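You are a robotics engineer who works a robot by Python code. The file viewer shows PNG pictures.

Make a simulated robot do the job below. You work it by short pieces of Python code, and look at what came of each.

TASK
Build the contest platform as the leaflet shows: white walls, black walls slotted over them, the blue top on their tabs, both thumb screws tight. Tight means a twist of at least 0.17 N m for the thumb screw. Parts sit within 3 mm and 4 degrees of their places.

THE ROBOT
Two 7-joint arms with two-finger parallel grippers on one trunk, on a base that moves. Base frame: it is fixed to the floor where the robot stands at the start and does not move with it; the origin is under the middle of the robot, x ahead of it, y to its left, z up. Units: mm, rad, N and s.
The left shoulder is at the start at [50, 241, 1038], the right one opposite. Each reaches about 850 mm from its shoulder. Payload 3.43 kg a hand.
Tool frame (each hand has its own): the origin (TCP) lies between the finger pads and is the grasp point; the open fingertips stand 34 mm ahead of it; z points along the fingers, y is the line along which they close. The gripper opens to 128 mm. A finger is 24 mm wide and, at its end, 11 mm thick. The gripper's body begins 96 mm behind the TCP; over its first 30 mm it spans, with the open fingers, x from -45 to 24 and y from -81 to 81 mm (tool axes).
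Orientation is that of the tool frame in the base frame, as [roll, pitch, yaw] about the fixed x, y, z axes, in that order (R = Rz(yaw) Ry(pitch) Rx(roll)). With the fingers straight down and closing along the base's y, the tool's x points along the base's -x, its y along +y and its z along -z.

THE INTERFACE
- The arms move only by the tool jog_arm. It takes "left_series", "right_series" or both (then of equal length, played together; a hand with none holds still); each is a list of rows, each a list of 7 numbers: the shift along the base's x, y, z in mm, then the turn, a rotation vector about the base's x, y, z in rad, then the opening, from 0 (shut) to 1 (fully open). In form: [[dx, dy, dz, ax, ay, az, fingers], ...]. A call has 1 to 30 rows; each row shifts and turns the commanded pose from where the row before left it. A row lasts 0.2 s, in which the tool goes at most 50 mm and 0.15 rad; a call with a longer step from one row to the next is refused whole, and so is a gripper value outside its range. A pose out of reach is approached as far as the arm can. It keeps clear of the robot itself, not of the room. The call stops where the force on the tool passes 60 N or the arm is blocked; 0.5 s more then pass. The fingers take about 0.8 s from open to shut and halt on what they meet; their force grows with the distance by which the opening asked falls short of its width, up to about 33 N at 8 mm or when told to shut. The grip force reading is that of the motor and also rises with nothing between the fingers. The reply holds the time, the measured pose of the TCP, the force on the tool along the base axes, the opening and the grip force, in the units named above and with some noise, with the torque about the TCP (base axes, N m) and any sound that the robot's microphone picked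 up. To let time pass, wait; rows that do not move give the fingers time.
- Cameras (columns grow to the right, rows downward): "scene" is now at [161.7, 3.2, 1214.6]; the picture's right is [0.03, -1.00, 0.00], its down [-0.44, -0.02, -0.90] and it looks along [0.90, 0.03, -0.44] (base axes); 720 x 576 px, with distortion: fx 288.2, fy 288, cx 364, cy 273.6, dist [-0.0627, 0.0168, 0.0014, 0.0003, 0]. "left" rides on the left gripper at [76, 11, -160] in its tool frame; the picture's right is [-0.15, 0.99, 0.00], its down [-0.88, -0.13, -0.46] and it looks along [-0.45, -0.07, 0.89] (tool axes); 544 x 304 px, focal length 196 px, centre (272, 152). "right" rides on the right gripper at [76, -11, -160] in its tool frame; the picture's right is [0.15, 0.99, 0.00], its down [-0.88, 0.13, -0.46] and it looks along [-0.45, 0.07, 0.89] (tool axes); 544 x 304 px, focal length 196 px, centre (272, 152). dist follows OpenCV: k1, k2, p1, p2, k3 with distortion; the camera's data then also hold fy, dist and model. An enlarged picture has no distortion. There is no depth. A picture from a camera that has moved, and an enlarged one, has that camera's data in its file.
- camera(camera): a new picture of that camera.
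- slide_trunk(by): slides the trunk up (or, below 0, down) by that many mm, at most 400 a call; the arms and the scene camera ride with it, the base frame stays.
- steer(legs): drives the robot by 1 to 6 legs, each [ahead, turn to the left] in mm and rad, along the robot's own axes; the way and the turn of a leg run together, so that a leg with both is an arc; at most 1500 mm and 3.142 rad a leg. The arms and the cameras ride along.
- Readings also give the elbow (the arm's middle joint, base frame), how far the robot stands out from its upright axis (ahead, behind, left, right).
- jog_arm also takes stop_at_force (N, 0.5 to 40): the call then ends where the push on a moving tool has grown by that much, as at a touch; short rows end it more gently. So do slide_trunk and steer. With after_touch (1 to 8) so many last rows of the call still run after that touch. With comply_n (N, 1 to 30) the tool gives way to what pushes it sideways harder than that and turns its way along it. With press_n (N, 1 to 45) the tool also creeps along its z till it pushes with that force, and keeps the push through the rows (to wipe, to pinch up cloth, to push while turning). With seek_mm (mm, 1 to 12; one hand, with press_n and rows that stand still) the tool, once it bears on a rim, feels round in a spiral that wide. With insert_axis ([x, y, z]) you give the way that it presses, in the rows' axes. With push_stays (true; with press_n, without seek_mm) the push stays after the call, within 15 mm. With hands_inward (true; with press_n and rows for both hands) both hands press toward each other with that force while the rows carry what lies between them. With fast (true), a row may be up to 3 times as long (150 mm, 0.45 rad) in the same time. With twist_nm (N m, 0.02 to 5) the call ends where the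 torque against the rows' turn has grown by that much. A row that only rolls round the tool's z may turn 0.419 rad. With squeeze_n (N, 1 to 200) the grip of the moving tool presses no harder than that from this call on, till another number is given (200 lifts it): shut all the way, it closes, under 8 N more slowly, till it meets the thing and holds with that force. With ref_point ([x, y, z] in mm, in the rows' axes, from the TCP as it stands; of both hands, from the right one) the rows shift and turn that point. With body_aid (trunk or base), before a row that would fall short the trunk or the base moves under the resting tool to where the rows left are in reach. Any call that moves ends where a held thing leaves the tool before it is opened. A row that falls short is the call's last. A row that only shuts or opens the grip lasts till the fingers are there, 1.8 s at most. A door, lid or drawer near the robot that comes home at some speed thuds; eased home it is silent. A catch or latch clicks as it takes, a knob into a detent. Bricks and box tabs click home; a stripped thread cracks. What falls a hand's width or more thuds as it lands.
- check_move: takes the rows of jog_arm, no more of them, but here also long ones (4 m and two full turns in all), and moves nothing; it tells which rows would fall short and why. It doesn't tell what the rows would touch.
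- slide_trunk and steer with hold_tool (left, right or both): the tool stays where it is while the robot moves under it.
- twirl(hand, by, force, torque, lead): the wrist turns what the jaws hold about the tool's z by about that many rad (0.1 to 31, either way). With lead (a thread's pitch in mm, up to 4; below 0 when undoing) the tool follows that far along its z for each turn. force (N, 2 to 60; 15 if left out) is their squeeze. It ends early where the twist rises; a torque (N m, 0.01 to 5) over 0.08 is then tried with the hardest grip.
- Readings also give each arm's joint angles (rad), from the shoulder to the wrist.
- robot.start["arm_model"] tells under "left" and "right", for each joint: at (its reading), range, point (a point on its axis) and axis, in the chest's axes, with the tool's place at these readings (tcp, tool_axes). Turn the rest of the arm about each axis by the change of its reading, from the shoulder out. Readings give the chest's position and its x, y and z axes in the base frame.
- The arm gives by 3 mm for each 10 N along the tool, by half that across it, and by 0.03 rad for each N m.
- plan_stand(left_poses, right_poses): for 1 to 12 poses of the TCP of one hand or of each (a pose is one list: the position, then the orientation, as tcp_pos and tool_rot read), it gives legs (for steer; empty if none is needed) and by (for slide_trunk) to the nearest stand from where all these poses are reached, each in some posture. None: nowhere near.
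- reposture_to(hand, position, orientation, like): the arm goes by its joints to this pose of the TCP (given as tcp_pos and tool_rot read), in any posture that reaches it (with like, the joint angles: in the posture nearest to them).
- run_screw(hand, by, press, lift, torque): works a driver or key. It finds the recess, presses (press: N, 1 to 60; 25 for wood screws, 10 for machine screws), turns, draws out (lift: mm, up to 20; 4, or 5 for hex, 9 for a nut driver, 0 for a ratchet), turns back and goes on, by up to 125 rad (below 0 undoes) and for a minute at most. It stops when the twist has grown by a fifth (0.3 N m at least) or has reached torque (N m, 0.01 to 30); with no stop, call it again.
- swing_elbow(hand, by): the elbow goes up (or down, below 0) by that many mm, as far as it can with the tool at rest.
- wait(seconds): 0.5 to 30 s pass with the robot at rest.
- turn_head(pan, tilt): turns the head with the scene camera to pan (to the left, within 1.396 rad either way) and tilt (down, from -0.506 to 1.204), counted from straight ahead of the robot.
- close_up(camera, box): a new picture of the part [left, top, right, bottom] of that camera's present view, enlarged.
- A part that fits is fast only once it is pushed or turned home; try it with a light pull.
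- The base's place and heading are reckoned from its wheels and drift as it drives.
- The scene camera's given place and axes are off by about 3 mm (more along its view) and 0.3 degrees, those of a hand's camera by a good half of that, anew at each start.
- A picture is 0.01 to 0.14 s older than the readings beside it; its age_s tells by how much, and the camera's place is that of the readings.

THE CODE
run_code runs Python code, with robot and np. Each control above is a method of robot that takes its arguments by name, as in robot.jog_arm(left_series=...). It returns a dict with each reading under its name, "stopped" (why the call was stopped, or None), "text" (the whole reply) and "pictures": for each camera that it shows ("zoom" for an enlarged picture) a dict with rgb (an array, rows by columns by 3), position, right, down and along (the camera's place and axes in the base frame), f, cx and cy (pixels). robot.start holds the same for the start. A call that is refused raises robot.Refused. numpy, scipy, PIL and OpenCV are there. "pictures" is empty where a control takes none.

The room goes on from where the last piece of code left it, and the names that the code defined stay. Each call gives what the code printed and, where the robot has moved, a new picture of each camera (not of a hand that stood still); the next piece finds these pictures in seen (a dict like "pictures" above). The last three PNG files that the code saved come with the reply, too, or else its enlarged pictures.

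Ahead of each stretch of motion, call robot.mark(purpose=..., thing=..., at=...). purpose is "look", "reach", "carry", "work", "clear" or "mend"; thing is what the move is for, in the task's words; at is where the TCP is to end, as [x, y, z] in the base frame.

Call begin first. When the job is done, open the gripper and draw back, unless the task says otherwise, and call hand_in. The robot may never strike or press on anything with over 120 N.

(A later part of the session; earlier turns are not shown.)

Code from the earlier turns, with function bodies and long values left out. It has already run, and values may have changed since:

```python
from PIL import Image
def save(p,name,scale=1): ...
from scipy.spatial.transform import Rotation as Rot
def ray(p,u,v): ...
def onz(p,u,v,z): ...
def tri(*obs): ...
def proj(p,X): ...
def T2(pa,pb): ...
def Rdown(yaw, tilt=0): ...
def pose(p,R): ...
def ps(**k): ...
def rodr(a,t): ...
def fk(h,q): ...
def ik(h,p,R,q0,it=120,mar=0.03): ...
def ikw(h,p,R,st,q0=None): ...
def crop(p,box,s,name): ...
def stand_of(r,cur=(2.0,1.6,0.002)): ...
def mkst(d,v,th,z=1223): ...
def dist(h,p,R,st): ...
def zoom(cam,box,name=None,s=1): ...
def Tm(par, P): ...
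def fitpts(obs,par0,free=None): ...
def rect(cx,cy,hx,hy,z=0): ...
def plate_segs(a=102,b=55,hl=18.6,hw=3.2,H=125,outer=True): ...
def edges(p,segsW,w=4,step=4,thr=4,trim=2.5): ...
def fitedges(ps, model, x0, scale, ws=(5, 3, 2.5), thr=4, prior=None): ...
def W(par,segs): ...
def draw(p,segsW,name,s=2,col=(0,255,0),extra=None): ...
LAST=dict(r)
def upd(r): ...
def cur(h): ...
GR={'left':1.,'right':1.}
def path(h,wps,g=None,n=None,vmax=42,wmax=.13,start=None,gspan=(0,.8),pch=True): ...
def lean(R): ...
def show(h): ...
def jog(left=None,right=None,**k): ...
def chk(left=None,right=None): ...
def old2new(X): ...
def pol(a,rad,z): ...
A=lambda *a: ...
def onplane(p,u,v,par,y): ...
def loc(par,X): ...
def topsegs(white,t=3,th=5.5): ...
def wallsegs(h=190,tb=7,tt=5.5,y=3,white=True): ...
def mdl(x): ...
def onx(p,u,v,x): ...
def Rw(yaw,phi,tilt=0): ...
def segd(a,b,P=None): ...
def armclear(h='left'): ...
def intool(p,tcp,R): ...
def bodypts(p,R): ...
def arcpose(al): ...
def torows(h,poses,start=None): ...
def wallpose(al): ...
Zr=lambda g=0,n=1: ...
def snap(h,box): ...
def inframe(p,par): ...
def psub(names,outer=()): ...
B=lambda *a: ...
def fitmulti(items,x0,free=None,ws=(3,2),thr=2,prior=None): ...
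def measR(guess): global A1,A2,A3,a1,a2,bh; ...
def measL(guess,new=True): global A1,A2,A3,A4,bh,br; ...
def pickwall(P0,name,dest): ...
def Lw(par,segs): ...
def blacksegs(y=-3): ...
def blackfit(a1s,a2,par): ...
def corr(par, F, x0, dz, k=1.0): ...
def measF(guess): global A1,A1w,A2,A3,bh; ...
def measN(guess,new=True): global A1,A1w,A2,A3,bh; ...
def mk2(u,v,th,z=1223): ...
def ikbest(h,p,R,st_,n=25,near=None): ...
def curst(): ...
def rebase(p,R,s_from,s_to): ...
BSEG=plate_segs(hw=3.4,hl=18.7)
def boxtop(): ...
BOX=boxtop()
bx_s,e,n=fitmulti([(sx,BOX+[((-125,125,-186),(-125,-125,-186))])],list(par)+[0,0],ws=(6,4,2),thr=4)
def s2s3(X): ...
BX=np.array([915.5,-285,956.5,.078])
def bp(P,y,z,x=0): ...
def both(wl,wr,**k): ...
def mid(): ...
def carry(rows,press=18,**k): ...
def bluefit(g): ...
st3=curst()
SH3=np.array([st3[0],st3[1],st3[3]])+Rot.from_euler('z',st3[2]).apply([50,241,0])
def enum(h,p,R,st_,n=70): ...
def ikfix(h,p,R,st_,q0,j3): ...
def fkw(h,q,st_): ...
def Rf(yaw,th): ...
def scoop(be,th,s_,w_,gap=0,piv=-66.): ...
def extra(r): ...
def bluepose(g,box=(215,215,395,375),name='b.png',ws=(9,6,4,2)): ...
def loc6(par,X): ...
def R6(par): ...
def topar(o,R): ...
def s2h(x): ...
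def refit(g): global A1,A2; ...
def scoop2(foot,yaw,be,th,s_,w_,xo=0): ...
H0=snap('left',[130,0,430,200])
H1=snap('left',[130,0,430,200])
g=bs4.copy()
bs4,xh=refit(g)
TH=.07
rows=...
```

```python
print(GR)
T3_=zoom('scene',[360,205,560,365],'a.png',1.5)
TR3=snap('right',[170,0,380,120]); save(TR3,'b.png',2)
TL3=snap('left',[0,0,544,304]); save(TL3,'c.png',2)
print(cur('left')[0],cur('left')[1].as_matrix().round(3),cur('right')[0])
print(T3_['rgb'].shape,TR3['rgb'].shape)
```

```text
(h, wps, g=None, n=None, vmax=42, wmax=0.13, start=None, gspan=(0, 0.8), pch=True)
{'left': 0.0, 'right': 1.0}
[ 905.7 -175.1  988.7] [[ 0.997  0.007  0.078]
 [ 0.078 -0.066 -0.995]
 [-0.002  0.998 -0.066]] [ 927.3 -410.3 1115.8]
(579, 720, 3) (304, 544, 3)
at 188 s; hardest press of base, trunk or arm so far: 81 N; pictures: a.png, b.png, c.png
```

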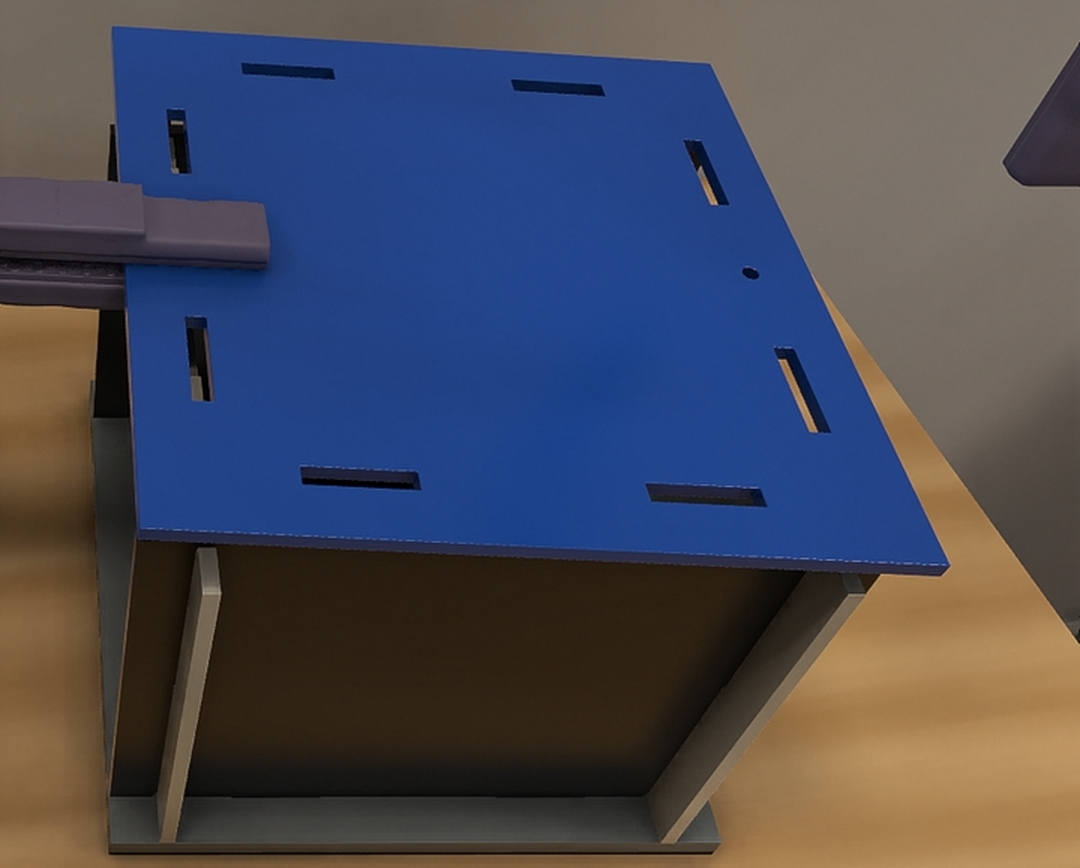

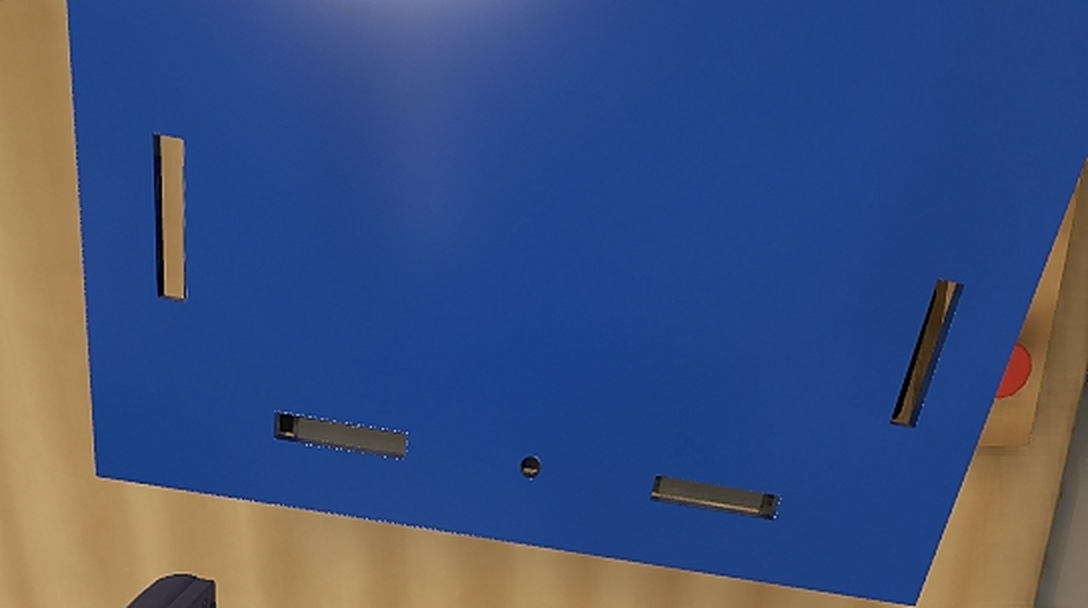

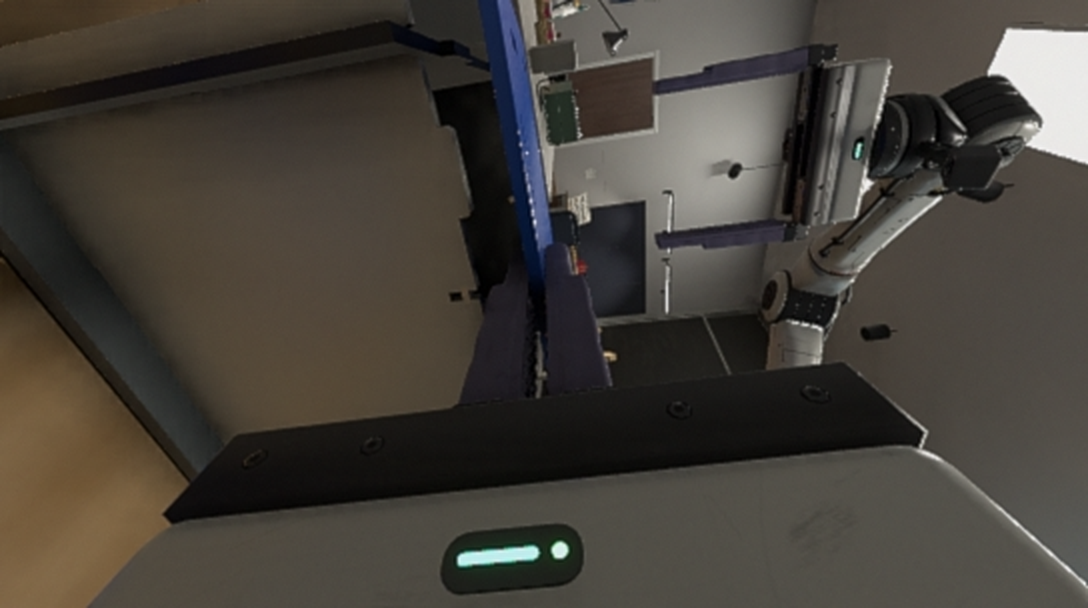

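```python
obs=[(T3_,(125,125,0),(112/1.5,27/1.5)),(T3_,(125,-125,0),(710/1.5,64/1.5)),(T3_,(-125,-125,0),(949/1.5,566/1.5)),(T3_,(-125,125,0),(140/1.5,527/1.5))]
tp,e=fitpts(obs,[911,-283,985,.072,.07,0]);print(tp,e)
tp,e,n=fitmulti([(T3_,BSEG)],tp);print(tp,e,n)
draw(T3_,W(tp,BSEG),'a.png',2,extra=W(bx_s,BOX))
SL=[(-55,-102),(55,-102),(-102,-55),(102,-55),(-102,55),(102,55),(-55,102),(55,102)]
def rel(tp,b):
    for s in SL:
        q=loc6(b,Tm(tp,[s[0],s[1],-6]));print(s,(q-[s[0],s[1],0]).round(2))
rel(tp,bx_s)
obs=[(TR3,(125,-125,0),(915/2,604/2)),(TR3,(-125,-125,0),(96/2,475/2)),(TR3,(0,-102,0),(530/2,466/2)),(TR3,(-102,-36.3,0),(168/2,135/2)),(TR3,(102,-36.3,0),(951/2,281/2))]
tr,e=fitpts(obs,[915,-285,980,.072,.07,0]);print(tr,e)
tr,e,n=fitmulti([(TR3,BSEG)],tr);print(tr,e,n)
rel(tr,np.r_[BX,0,0])
draw(TR3,W(tr,BSEG),'b.png',2.5,extra=W(BX,BOX))
print(BOX)
```

```text
2) [-0.02  1.56 27.76]
(55, 102) [-0.03  0.84 27.5 ]
[ 914.646 -284.737  986.098    0.07     0.077    0.004] 0.24784829708552417
[ 914.594 -284.884  985.683    0.07     0.068    0.   ] 0.093 350
(-55, -102) [-1.67  1.25 16.3 ]
(55, -102) [-1.68  0.41 16.29]
(-102, -55) [-1.31  1.5  19.48]
(102, -55) [-1.32 -0.06 19.47]
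(-102, 55) [-0.47  1.25 26.92]
(102, 55) [-0.47 -0.32 26.92]
(-55, 102) [-0.11  0.78 30.1 ]
(55, 102) [-0.11 -0.07 30.1 ]
[((np.float64(-125.0), np.float64(99.0), np.float64(0.0)), (np.float64(-107.3), np.float64(99.0), np.float64(0.0))), ((np.float64(-125.0), np.float64(105.0), np.float64(0.0)), (np.float64(-107.3), np.float64(105.0), np.float64(0.0))), ((np.float64(-96.7), np.float64(99.0), np.float64(0.0)), (np.float64(-73.0), np.float64(99.0), np.float64(0.0))), ((np.float64(-96.7), np.float64(105.0), np.float64(0.0)), (np.float64(-73.0), np.float64(105.0), np.float64(0.0))), ((np.float64(-71.0), np.float64(99.0), np.float64(5.5)), (np.float64(-39.0), np.float64(99.0), np.float64(5.5))), ((np.float64(-71.0), np.float64(105.0), np.float64(5.5)), (np.float64(-39.0), np.float64(105.0), np.float64(5.5))), ((np.float64(-37.0), np.float64(99.0), np.float64(0.0)), (np.float64(-2.5), np.float64(99.0), np.float64(0.0))), ((np.float64(-37.0), np.float64(105.0), np.float64(0.0)), (np.float64(-2.5), np.float64(105.0), np.float64(0.0))), ((np.float64(2.5), np.float64(99.0), np.float64(0.0)), (np.float64(37.0), np.float64(99.0), np.float64(0.0))), ((np.float64(2.5), np.float64(105.0), np.float64(0.0)), (np.float64(37.0), np.float64(105.0), np.float64(0.0))), ((np.float64(39.0), np.float64(99.0), np.float64(5.5)), (np.float64(71.0), np.float64(99.0), np.float64(5.5))), ((np.float64(39.0), np.float64(105.0), np.float64(5.5)), (np.float64(71.0), np.float64(105.0), np.float64(5.5))), ((np.float64(73.0), np.float64(99.0), np.float64(0.0)), (np.float64(96.7), np.float64(99.0), np.float64(0.0))), ((np.float64(73.0), np.float64(105.0), np.float64(0.0)), (np.float64(96.7), np.float64(105.0), np.float64(0.0))), ((np.float64(107.3), np.float64(99.0), np.float64(0.0)), (np.float64(125.0), np.float64(99.0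), np.float64(0.0))), ((np.float64(107.3), np.float64(105.0), np.float64(0.0)), (np.float64(125.0), np.float64(105.0), np.float64(0.0))), ((np.float64(-125.0), np.float64(99.0), np.float64(0.0)), (np.float64(-125.0), np.float64(105.0), np.float64(0.0))), ((np.float64(125.0), np.float64(99.0), np.float64(0.0)), (np.float64(125.0), np.float64(105.0), np.float64(0.0))), ((np.float64(-125.0), np.float64(-105.0), np.float64(0.0)), (np.float64(-107.3), np.float64(-105.0), np.float64(0.0))), ((np.float64(-125.0), np.float64(-99.0), np.float64(0.0)), (np.float64(-107.3), np.float64(-99.0), np.float64(0.0))), ((np.float64(-96.7), np.float64(-105.0), np.float64(0.0)), (np.float64(-73.0), np.float64(-105.0), np.float64(0.0))), ((np.float64(-96.7), np.float64(-99.0), np.float64(0.0)), (np.float64(-73.0), np.float64(-99.0), np.float64(0.0))), ((np.float64(-71.0), np.float64(-105.0), np.float64(5.5)), (np.float64(-39.0), np.float64(-105.0), np.float64(5.5))), ((np.float64(-71.0), np.float64(-99.0), np.float64(5.5)), (np.float64(-39.0), np.float64(-99.0), np.float64(5.5))), ((np.float64(-37.0), np.float64(-105.0), np.float64(0.0)), (np.float64(-2.5), np.float64(-105.0), np.float64(0.0))), ((np.float64(-37.0), np.float64(-99.0), np.float64(0.0)), (np.float64(-2.5), np.float64(-99.0), np.float64(0.0))), ((np.float64(2.5), np.float64(-105.0), np.float64(0.0)), (np.float64(37.0), np.float64(-105.0), np.float64(0.0))), ((np.float64(2.5), np.float64(-99.0), np.float64(0.0)), (np.float64(37.0), np.float64(-99.0), np.float64(0.0))), ((np.float64(39.0), np.float64(-105.0), np.float64(5.5)), (np.float64(71.0), np.float64(-105.0), np.float64(5.5))), ((np.float64(39.0), np.float64(-99.0), np.float64(5.5)), (np.float64(71.0), np.float64(-99.0), np.float64(5.5))), ((np.float64(73.0), np.float64(-105.0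), np.float64(0.0)), (np.float64(96.7), np.float64(-105.0), np.float64(0.0))), ((np.float64(73.0), np.float64(-99.0), np.float64(0.0)), (np.float64(96.7), np.float64(-99.0), np.float64(0.0))), ((np.float64(107.3), np.float64(-105.0), np.float64(0.0)), (np.float64(125.0), np.float64(-105.0), np.float64(0.0))), ((np.float64(107.3), np.float64(-99.0), np.float64(0.0)), (np.float64(125.0), np.float64(-99.0), np.float64(0.0))), ((np.float64(-125.0), np.float64(-105.0), np.float64(0.0)), (np.float64(-125.0), np.float64(-99.0), np.float64(0.0))), ((np.float64(125.0), np.float64(-105.0), np.float64(0.0)), (np.float64(125.0), np.float64(-99.0), np.float64(0.0))), ((np.float64(104.99999999999997), np.float64(-125.0), np.float64(0.0)), (np.float64(104.99999999999999), np.float64(-73.0), np.float64(0.0))), ((np.float64(98.99999999999997), np.float64(-125.0), np.float64(0.0)), (np.float64(98.99999999999999), np.float64(-73.0), np.float64(0.0))), ((np.float64(104.99999999999999), np.float64(-71.0), np.float64(5.5)), (np.float64(104.99999999999999), np.float64(-39.0), np.float64(5.5))), ((np.float64(98.99999999999999), np.float64(-71.0), np.float64(5.5)), (np.float64(98.99999999999999), np.float64(-39.0), np.float64(5.5))), ((np.float64(104.99999999999999), np.float64(-37.0), np.float64(0.0)), (np.float64(105.00000000000001), np.float64(37.0), np.float64(0.0))), ((np.float64(98.99999999999999), np.float64(-37.0), np.float64(0.0)), (np.float64(99.00000000000001), np.float64(37.0), np.float64(0.0))), ((np.float64(105.00000000000001), np.float64(39.0), np.float64(5.5)), (np.float64(105.00000000000001), np.float64(71.0), np.float64(5.5))), ((np.float64(99.00000000000001), np.float64(39.0), np.float64(5.5)), (np.float64(99.00000000000001), np.float64(71.0), np.float64(5.5))), ((np.float64(105.00000000000001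), np.float64(73.0), np.float64(0.0)), (np.float64(105.00000000000003), np.float64(125.0), np.float64(0.0))), ((np.float64(99.00000000000001), np.float64(73.0), np.float64(0.0)), (np.float64(99.00000000000003), np.float64(125.0), np.float64(0.0))), ((np.float64(104.99999999999997), np.float64(-125.0), np.float64(0.0)), (np.float64(98.99999999999997), np.float64(-125.0), np.float64(0.0))), ((np.float64(105.00000000000003), np.float64(125.0), np.float64(0.0)), (np.float64(99.00000000000003), np.float64(125.0), np.float64(0.0))), ((np.float64(-99.00000000000003), np.float64(-125.0), np.float64(0.0)), (np.float64(-99.00000000000001), np.float64(-73.0), np.float64(0.0))), ((np.float64(-105.00000000000003), np.float64(-125.0), np.float64(0.0)), (np.float64(-105.00000000000001), np.float64(-73.0), np.float64(0.0))), ((np.float64(-99.00000000000001), np.float64(-71.0), np.float64(5.5)), (np.float64(-99.00000000000001), np.float64(-39.0), np.float64(5.5))), ((np.float64(-105.00000000000001), np.float64(-71.0), np.float64(5.5)), (np.float64(-105.00000000000001), np.float64(-39.0), np.float64(5.5))), ((np.float64(-99.00000000000001), np.float64(-37.0), np.float64(0.0)), (np.float64(-98.99999999999999), np.float64(37.0), np.float64(0.0))), ((np.float64(-105.00000000000001), np.float64(-37.0), np.float64(0.0)), (np.float64(-104.99999999999999), np.float64(37.0), np.float64(0.0))), ((np.float64(-98.99999999999999), np.float64(39.0), np.float64(5.5)), (np.float64(-98.99999999999999), np.float64(71.0), np.float64(5.5))), ((np.float64(-104.99999999999999), np.float64(39.0), np.float64(5.5)), (np.float64(-104.99999999999999), np.float64(71.0), np.float64(5.5))), ((np.float64(-98.99999999999999), np.float64(73.0), np.float64(0.0)), (np.float64(-98.99999999999997), np.float64(125.0), np.float64(0.0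))), ((np.float64(-104.99999999999999), np.float64(73.0), np.float64(0.0)), (np.float64(-104.99999999999997), np.float64(125.0), np.float64(0.0))), ((np.float64(-99.00000000000003), np.float64(-125.0), np.float64(0.0)), (np.float64(-105.00000000000003), np.float64(-125.0), np.float64(0.0))), ((np.float64(-98.99999999999997), np.float64(125.0), np.float64(0.0)), (np.float64(-104.99999999999997), np.float64(125.0), np.float64(0.0)))]
at 188 s; hardest press of base, trunk or arm so far: 81 N; pictures: a.png, b.png
```

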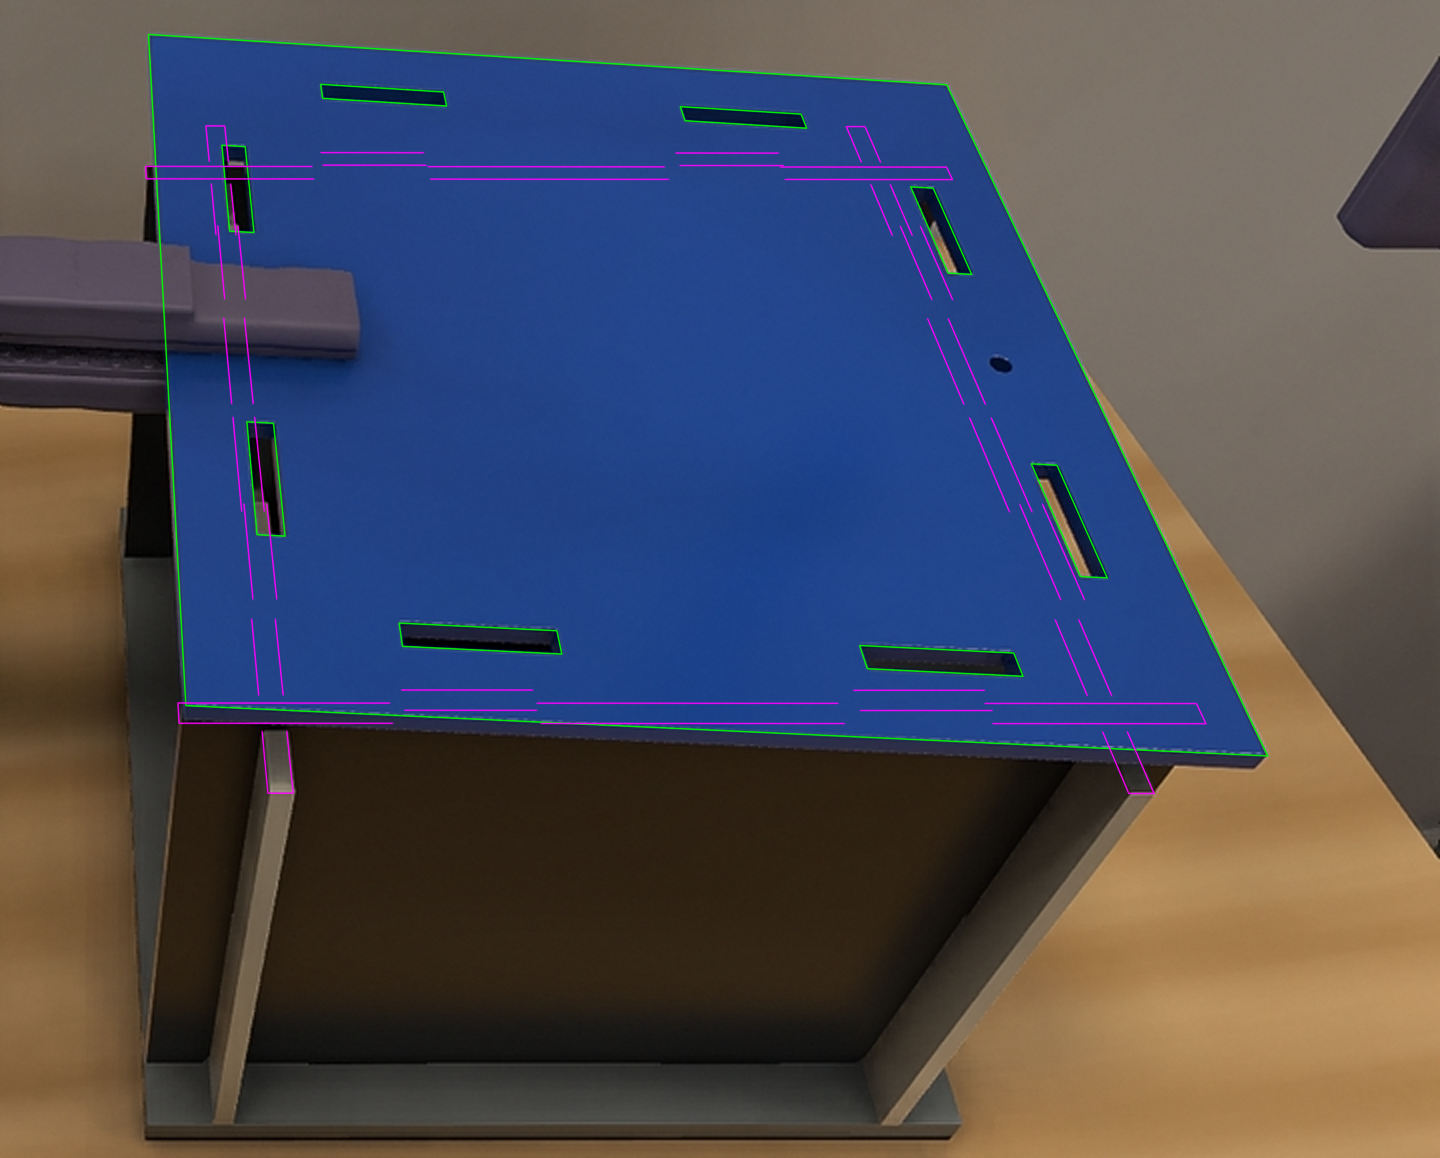

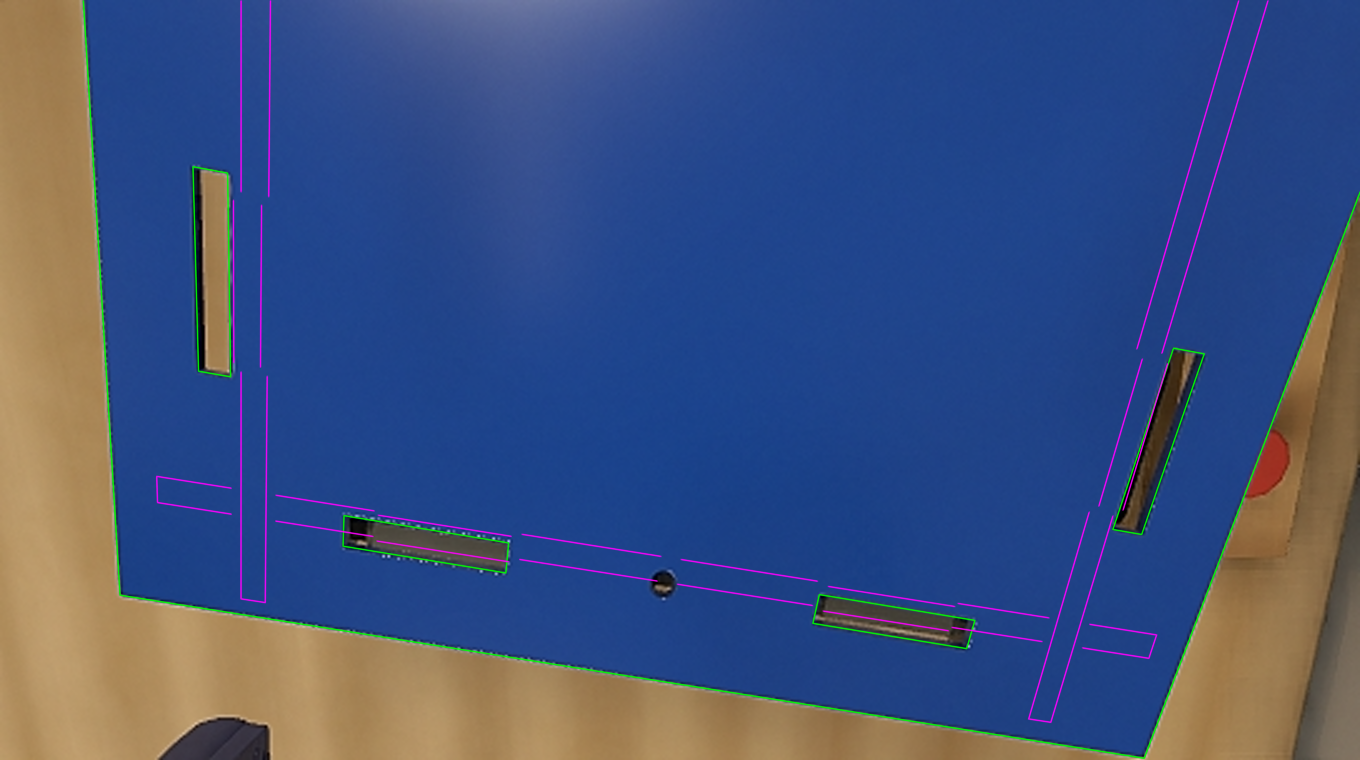

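```python
print(tp);rel(tp,bx_s)
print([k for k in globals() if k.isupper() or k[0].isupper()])
```

```text
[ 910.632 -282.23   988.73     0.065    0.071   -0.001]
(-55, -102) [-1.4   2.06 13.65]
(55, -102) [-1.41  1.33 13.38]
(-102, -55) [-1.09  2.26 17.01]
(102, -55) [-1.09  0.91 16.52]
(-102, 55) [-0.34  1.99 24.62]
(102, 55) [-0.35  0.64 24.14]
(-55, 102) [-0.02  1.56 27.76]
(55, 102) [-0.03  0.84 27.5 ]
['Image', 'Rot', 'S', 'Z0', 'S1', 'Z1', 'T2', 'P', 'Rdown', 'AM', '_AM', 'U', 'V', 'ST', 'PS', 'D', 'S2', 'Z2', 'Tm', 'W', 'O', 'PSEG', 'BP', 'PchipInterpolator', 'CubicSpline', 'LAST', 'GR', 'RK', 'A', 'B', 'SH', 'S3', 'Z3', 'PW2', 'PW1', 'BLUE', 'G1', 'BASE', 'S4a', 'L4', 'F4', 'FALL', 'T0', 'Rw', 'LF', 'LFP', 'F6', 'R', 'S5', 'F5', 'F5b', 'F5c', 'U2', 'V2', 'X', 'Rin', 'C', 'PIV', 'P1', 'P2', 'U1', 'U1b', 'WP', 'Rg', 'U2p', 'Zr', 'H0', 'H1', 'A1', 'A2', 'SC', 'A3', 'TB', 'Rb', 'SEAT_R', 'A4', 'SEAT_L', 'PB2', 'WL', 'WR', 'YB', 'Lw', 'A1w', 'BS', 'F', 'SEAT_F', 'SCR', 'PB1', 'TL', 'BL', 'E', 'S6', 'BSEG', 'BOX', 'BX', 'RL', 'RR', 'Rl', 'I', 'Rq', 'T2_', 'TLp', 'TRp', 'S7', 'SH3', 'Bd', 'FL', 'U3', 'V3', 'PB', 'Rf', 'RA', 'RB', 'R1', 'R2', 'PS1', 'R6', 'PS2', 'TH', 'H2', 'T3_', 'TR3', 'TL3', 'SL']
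at 188 s; hardest press of base, trunk or arm so far: 81 N; pictures: none, as the robot has not moved
```

```python
VIS=[]
for s in (1,-1):
    for y in (99,105):
        VIS.append(((-125,s*y,-2),(-125,s*y,-180)));VIS.append(((-124,s*y,0),(-109,s*y,0)))
    VIS.append(((-125,s*99,0),(-125,s*105,0)))
VIS.append(((-105,125,-10),(-105,125,-180)))
Za=zoom('scene',[375,290,495,370]);Zb=zoom('scene',[440,290,560,370])
b2,e,n=fitmulti([(Za,VIS),(Zb,VIS)],bx_s,free=[0,1,3],ws=(2,1.5));print(b2,e,n,loc6(bx_s,b2[:3]))
b3,e,n=fitmulti([(Za,VIS),(Zb,VIS)],bx_s,ws=(2,1.5),prior=[1,1,1,.005,.005,.005]);print(b3,e,n,loc6(bx_s,b3[:3]))
Zc=zoom('scene',[378,295,418,325]);Zd=zoom('scene',[500,297,540,327])
draw(Zc,W(tp,BSEG),'a.png',1,extra=W(bx_s,VIS));draw(Zd,W(tp,BSEG),'b.png',1,extra=W(bx_s,VIS))
TR4=snap('right',[215,70,330,115]);draw(TR4,W(tr,BSEG),'c.png',2.5,extra=W(BX,BOX))
```

```text
[ 911.655 -283.662  962.171    0.071    0.002   -0.003] 0.1 351 [ 0.127 -0.516  0.001]
[ 911.679 -283.499  961.914    0.072    0.003   -0.001] 0.107 371 [ 0.161 -0.356 -0.257]
at 188 s; hardest press of base, trunk or arm so far: 81 N; pictures: a.png, b.png, c.png
```

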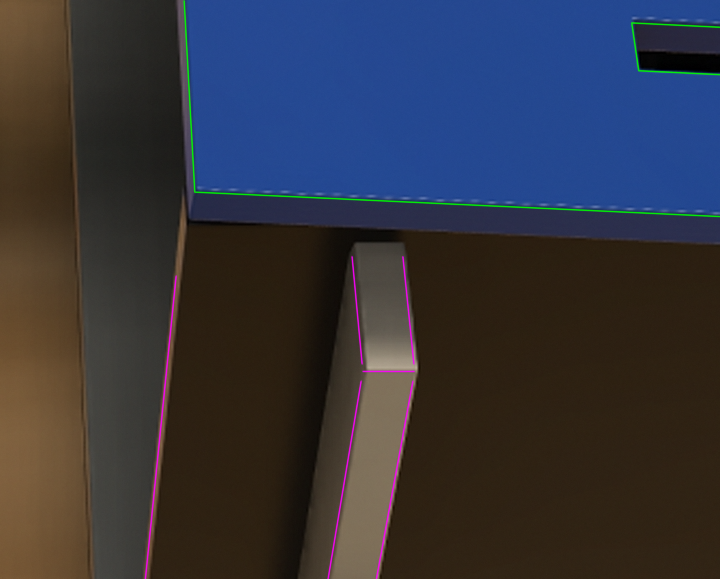

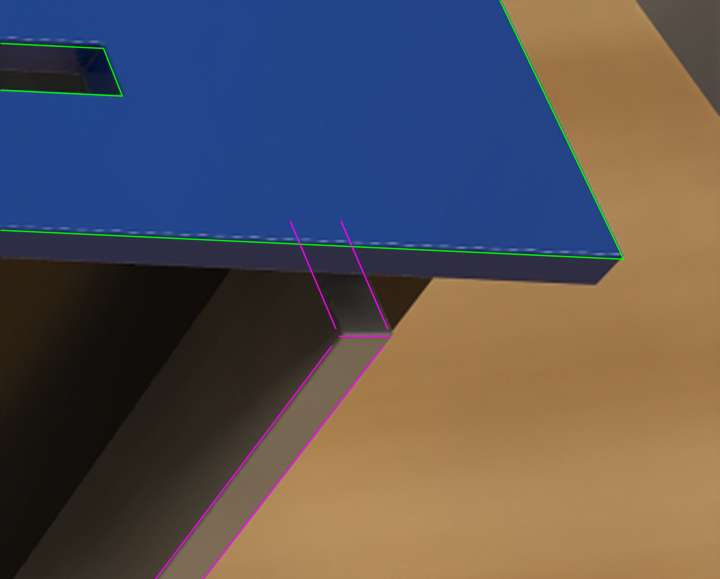

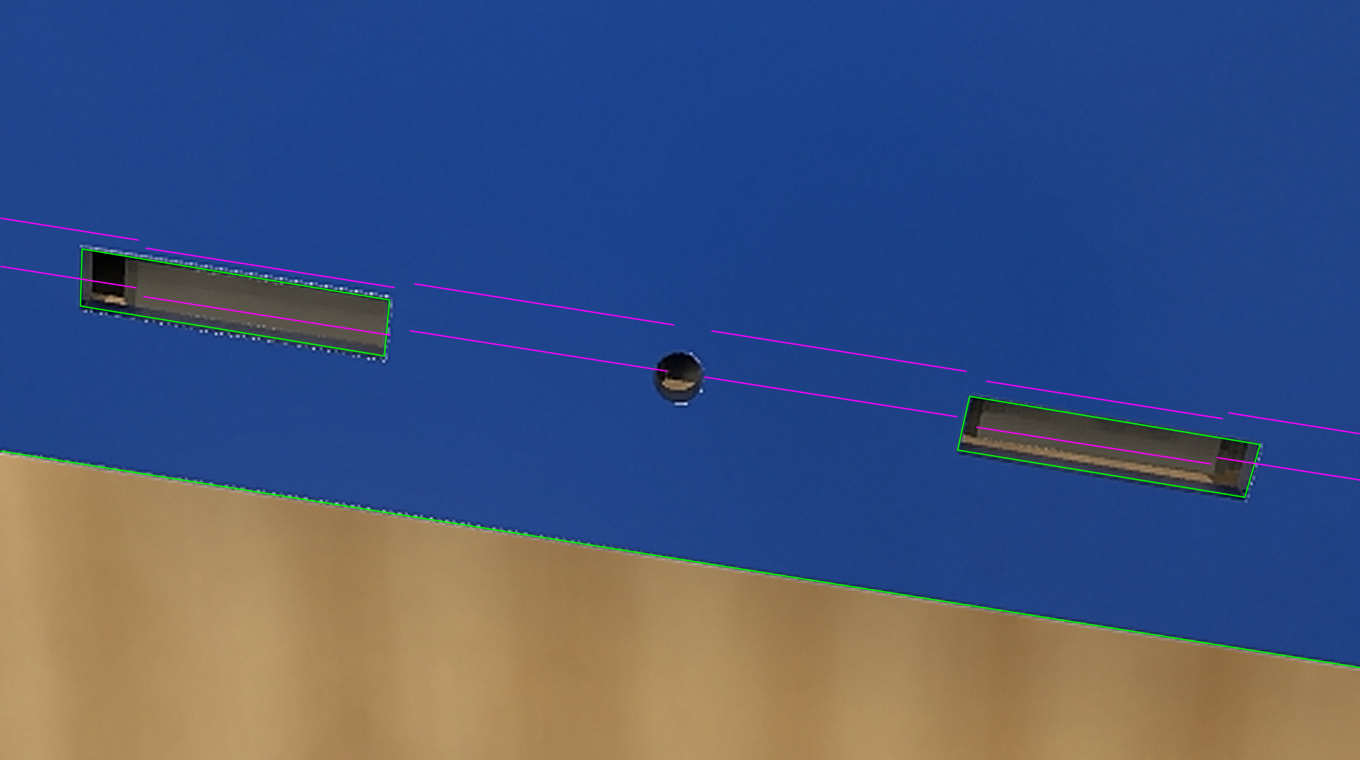

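```python
bx_s=np.array([911.62,-283.55,962.05,.0715,.0025,-.002])
p,R=cur('left')
Rbx=Rot.from_euler('z',BX[3])
dv=Rbx.apply([0.1,-1.6,-5.0])
robot.mark(purpose='carry',thing='blue top',at=[float(v) for v in p+dv+[0,0,-8]])
r=jog([np.r_[dv*f,0,0,.0055*f,0] for f in (.3,.4,.3)]+Zr(0,2))
def meas():
    global tp,tr,T3_,TR3,TR4
    T3_=zoom('scene',[360,205,560,365])
    p,R=cur('left');best=None
    g=tp.copy();g[:3]+=p-meas.p
    t,e,n=fitmulti([(T3_,BSEG)],g,ws=(4,3,2));tp=t;print(tp,e,n);rel(tp,bx_s)
    TR3=snap('right',[170,0,380,120]);g=tr.copy();g[:3]+=p-meas.p;g[3:]=tp[3:]+[.005,-.003,.001]
    tr,e,n=fitmulti([(TR3,BSEG)],g,ws=(4,3,2));print(tr,e,n);rel(tr,BXr)
    meas.p=p
    TR4=snap('right',[215,70,330,115]);draw(TR4,W(tr,BSEG),'c.png',2.5,extra=W(BXr,BOX))
    draw(T3_,W(tp,BSEG),'a.png',1.5,extra=W(bx_s,VIS))
BXr=np.r_[Tm(BX,[0,-1.2,2.5]),.077,0,0]
meas.p=p;meas()
```

```text
left [ 905.2 -178.8  982.6] yaw -3.0197 tilt [-1.495 -0.147] F [0.1, 1.1, -4.0] T [0.48, 0.04, -0.01] w 6.0 gf 33.2 elb [654.6, 161.1, 1158.5]
  | left_mean force: [-0.39, 0.05, -4.81]
  | right_mean force: [-0.01, 0.35, 0.39]
[ 910.824 -284.795  983.516    0.066    0.073   -0.001] 0.094 627
(-55, -102) [-1.4  -0.16  8.35]
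(55, -102) [-1.4  -0.75  8.26]
(-102, -55) [-1.14 -0.02 11.71]
(102, -55) [-1.14 -1.12 11.52]
(-102, 55) [-0.54 -0.29 19.45]
(102, 55) [-0.54 -1.4  19.27]
(-55, 102) [-0.29 -0.67 22.72]
(55, 102) [-0.29 -1.26 22.62]
[ 914.817 -287.473  980.593    0.07     0.069    0.001] 0.093 328
(-55, -102) [-1.55 -0.19  8.59]
(55, -102) [-1.55 -0.91  8.51]
(-102, -55) [-1.24  0.01 11.87]
(102, -55) [-1.24 -1.34 11.73]
(-102, 55) [-0.51 -0.26 19.49]
(102, 55) [-0.51 -1.6  19.34]
(-55, 102) [-0.2  -0.68 22.71]
(55, 102) [-0.2  -1.41 22.63]
at 189 s; hardest press of base, trunk or arm so far: 81 N; pictures: scene, left, c.png, a.png
```

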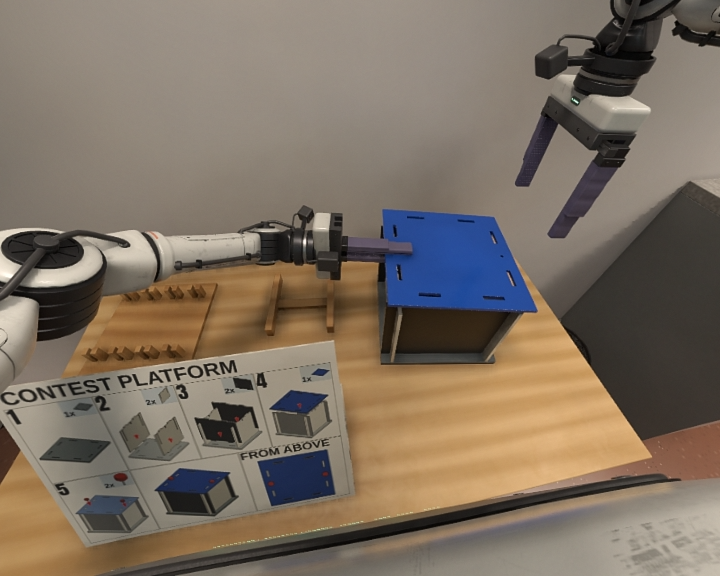

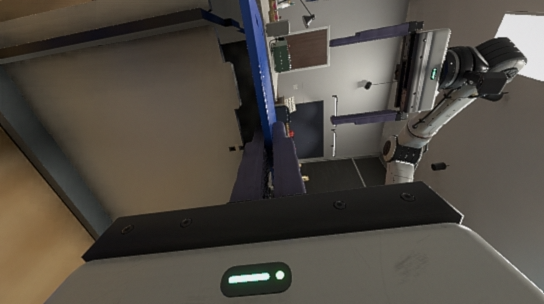

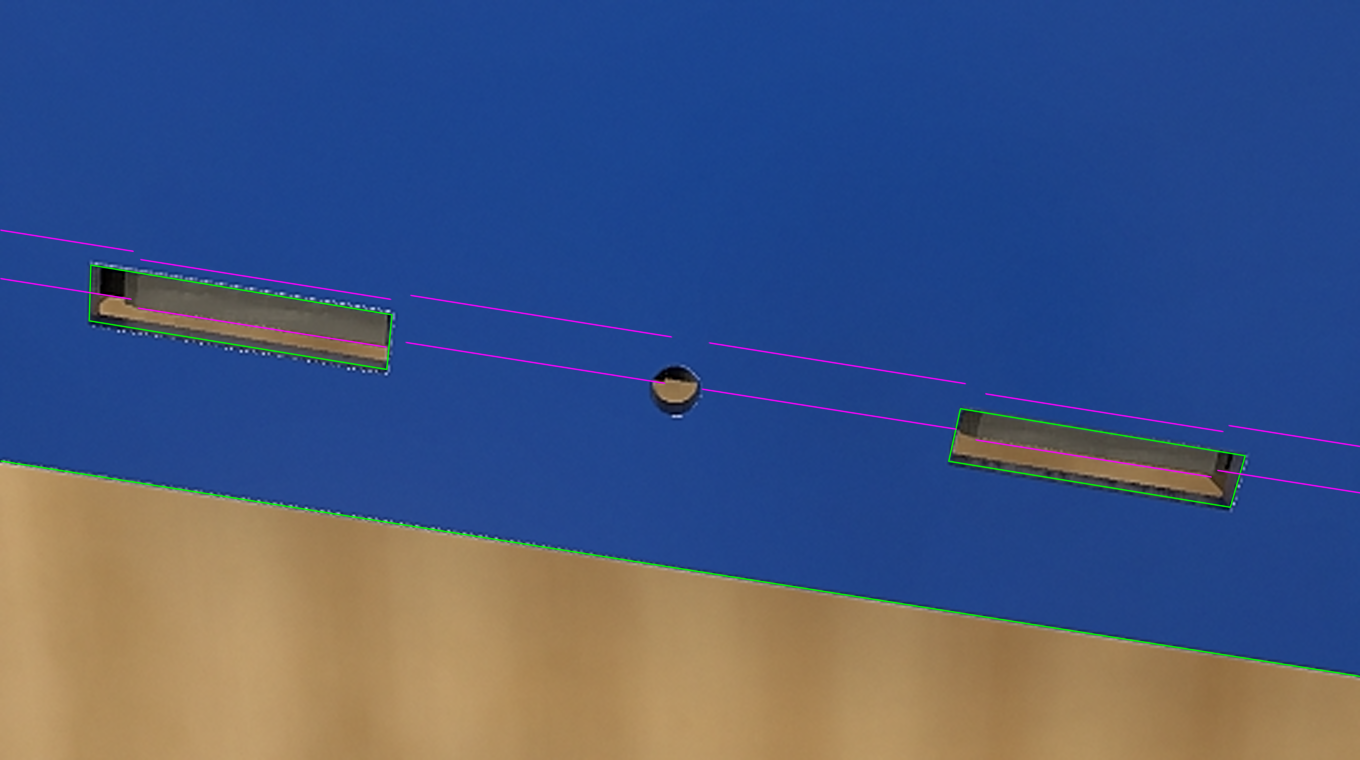

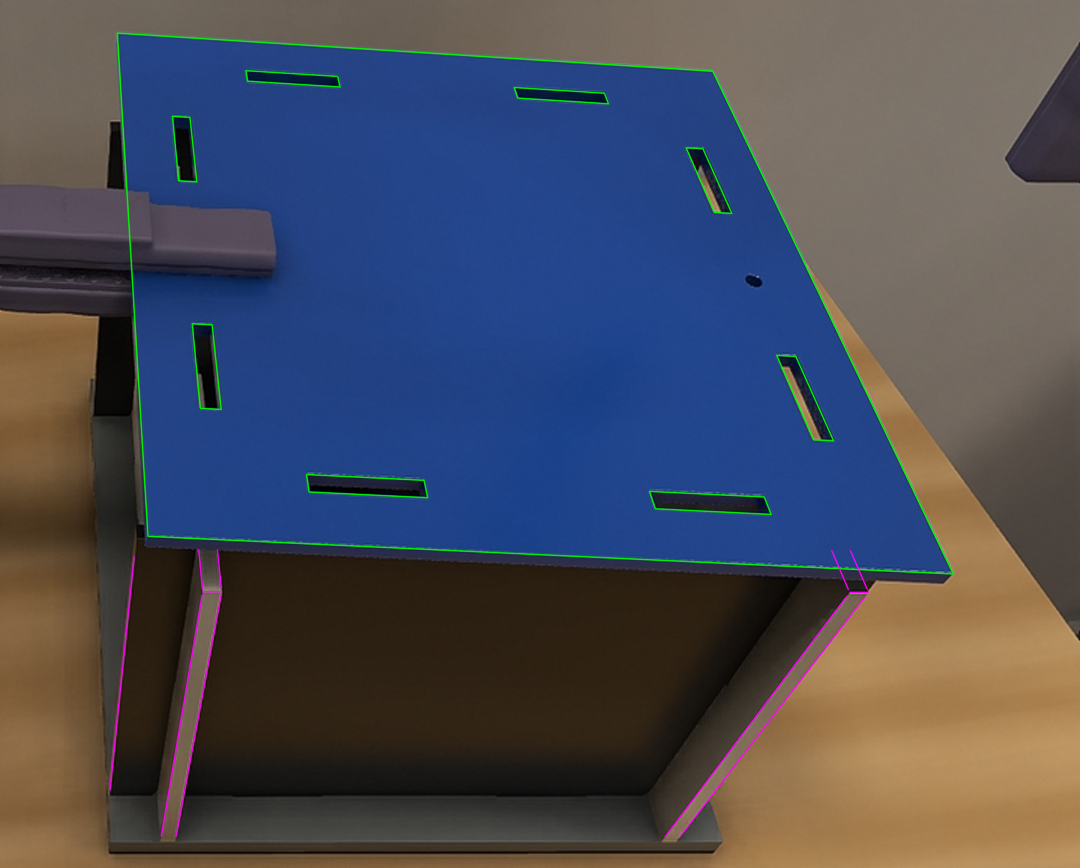

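```python
dv=Rbx.apply([0.2,0.3,-1.6])
r=jog([np.r_[dv*f,0,0,.005*f,0] for f in (.5,.5)]+Zr(0,2))
meas()
```

```text
left [ 905.4 -177.   981.3] yaw -3.0070 tilt [-1.498 -0.165] F [-0.1, 0.2, -4.4] T [0.5, 0.08, 0.0] w 6.0 gf 32.9 elb [652.3, 162.6, 1159.8]
  | left_mean force: [0.14, -0.33, -4.29]
  | right_mean force: [0.14, 0.59, 0.1]
[ 910.842 -282.659  983.084    0.073    0.068    0.003] 0.104 600
(-55, -102) [-0.61  1.54  8.66]
(55, -102) [-0.61  1.67  8.15]
(-102, -55) [-0.65  1.38 11.94]
(102, -55) [-0.65  1.63 10.99]
(-102, 55) [-0.75  1.15 19.1 ]
(102, 55) [-0.75  1.39 18.15]
(-55, 102) [-0.79  1.1  21.94]
(55, 102) [-0.79  1.24 21.43]
[ 915.912 -286.288  979.092    0.079    0.067    0.002] 0.094 336
(-55, -102) [0.51 0.39 7.41]
(55, -102) [0.51 0.63 7.21]
(-102, -55) [ 0.41  0.18 10.63]
(102, -55) [ 0.41  0.63 10.26]
(-102, 55) [ 0.19 -0.06 17.95]
(102, 55) [ 0.18  0.38 17.58]
(-55, 102) [ 0.09 -0.06 21.  ]
(55, 102) [ 0.09  0.18 20.8 ]
at 190 s; hardest press of base, trunk or arm so far: 81 N; pictures: scene, c.png, a.png
```

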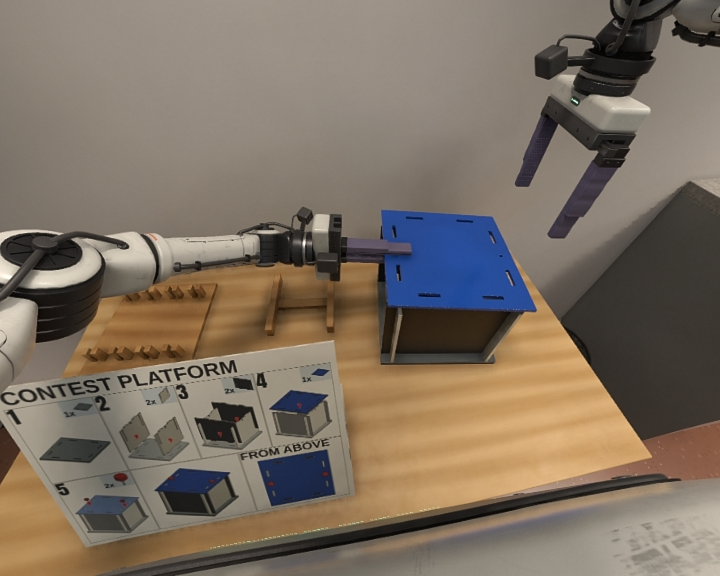

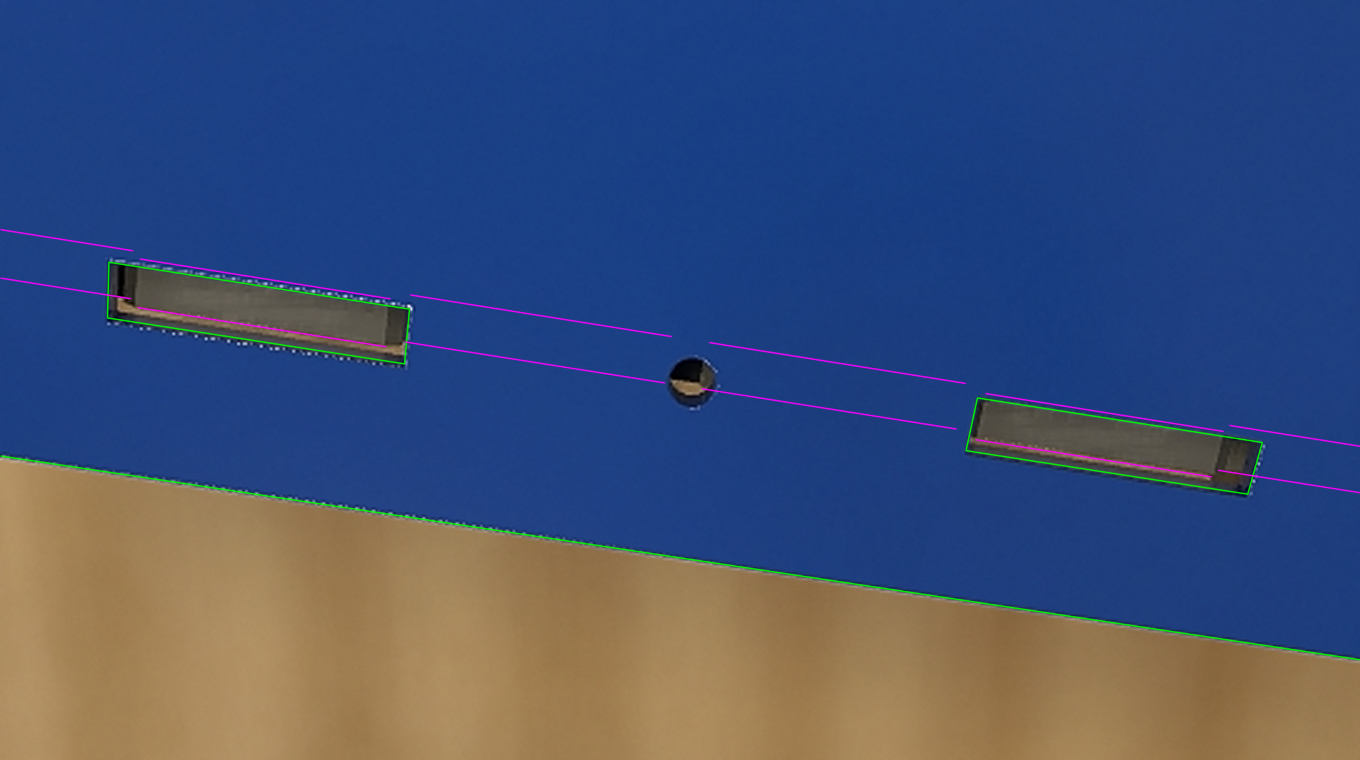

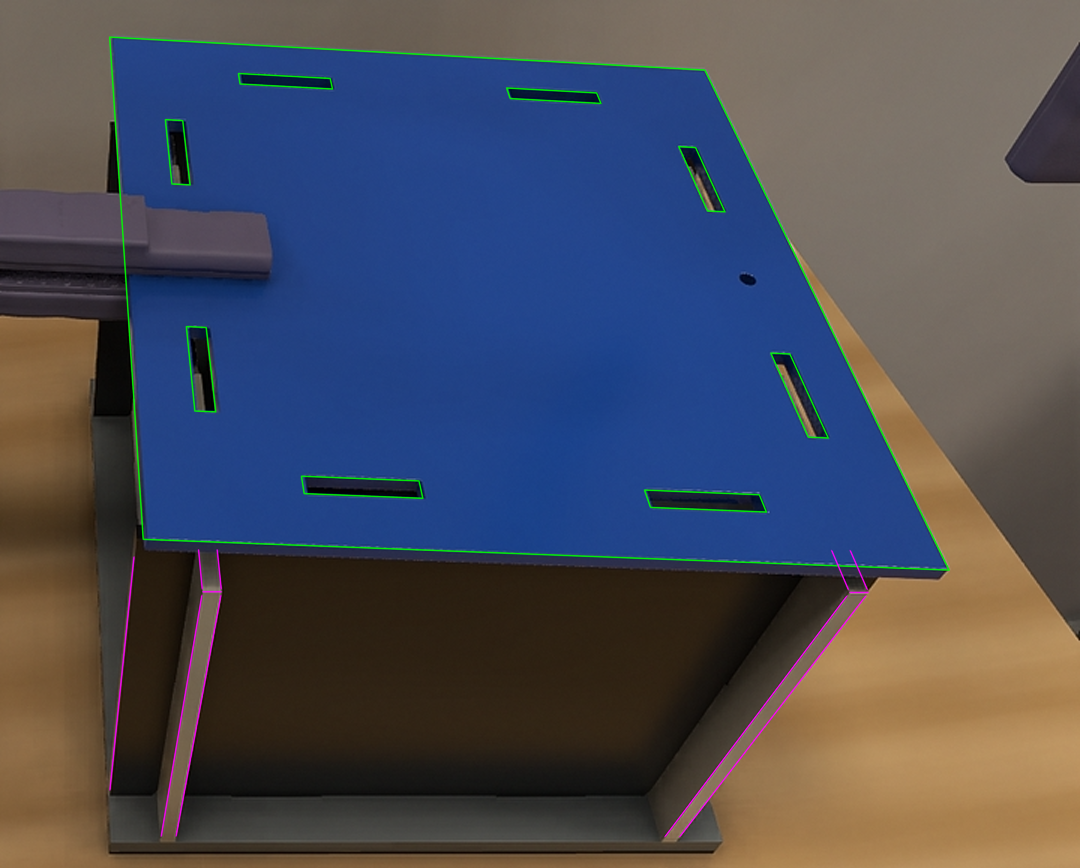

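```python
dv=Rbx.apply([-0.3,-0.2,0])
r=jog([np.r_[dv+[0,0,-1],0,0,0,0]]+[[0,0,-1.1,0,0,0,0]]*4+Zr(0,2),stop_at_force=5)
meas()
```

```text
left [ 905.7 -177.1  976.6] yaw -3.0070 tilt [-1.498 -0.165] F [-0.9, 0.6, -4.4] T [0.52, 0.05, -0.11] w 6.0 gf 32.8 elb [655.8, 160.4, 1155.2]
  | left_mean force: [-0.3, -0.21, -4.01]
  | right_mean force: [0.22, -0.02, -0.45]
[ 910.976 -283.459  977.909    0.073    0.068    0.002] 0.114 617
(-55, -102) [-0.54  0.72  3.45]
(55, -102) [-0.54  0.85  2.97]
(-102, -55) [-0.58  0.57  6.72]
(102, -55) [-0.58  0.8   5.84]
(-102, 55) [-0.68  0.34 13.9 ]
(102, 55) [-0.68  0.57 13.02]
(-55, 102) [-0.72  0.29 16.77]
(55, 102) [-0.72  0.41 16.3 ]
[ 915.881 -287.012  973.901    0.079    0.066    0.002] 0.101 342
(-55, -102) [ 0.38 -0.31  2.24]
(55, -102) [ 0.38 -0.12  2.07]
(-102, -55) [ 0.3  -0.49  5.42]
(102, -55) [ 0.3  -0.14  5.11]
(-102, 55) [ 0.13 -0.73 12.72]
(102, 55) [ 0.13 -0.38 12.4 ]
(-55, 102) [ 0.05 -0.76 15.76]
(55, 102) [ 0.05 -0.57 15.59]
at 192 s; hardest press of base, trunk or arm so far: 81 N; pictures: scene, left, c.png, a.png
```

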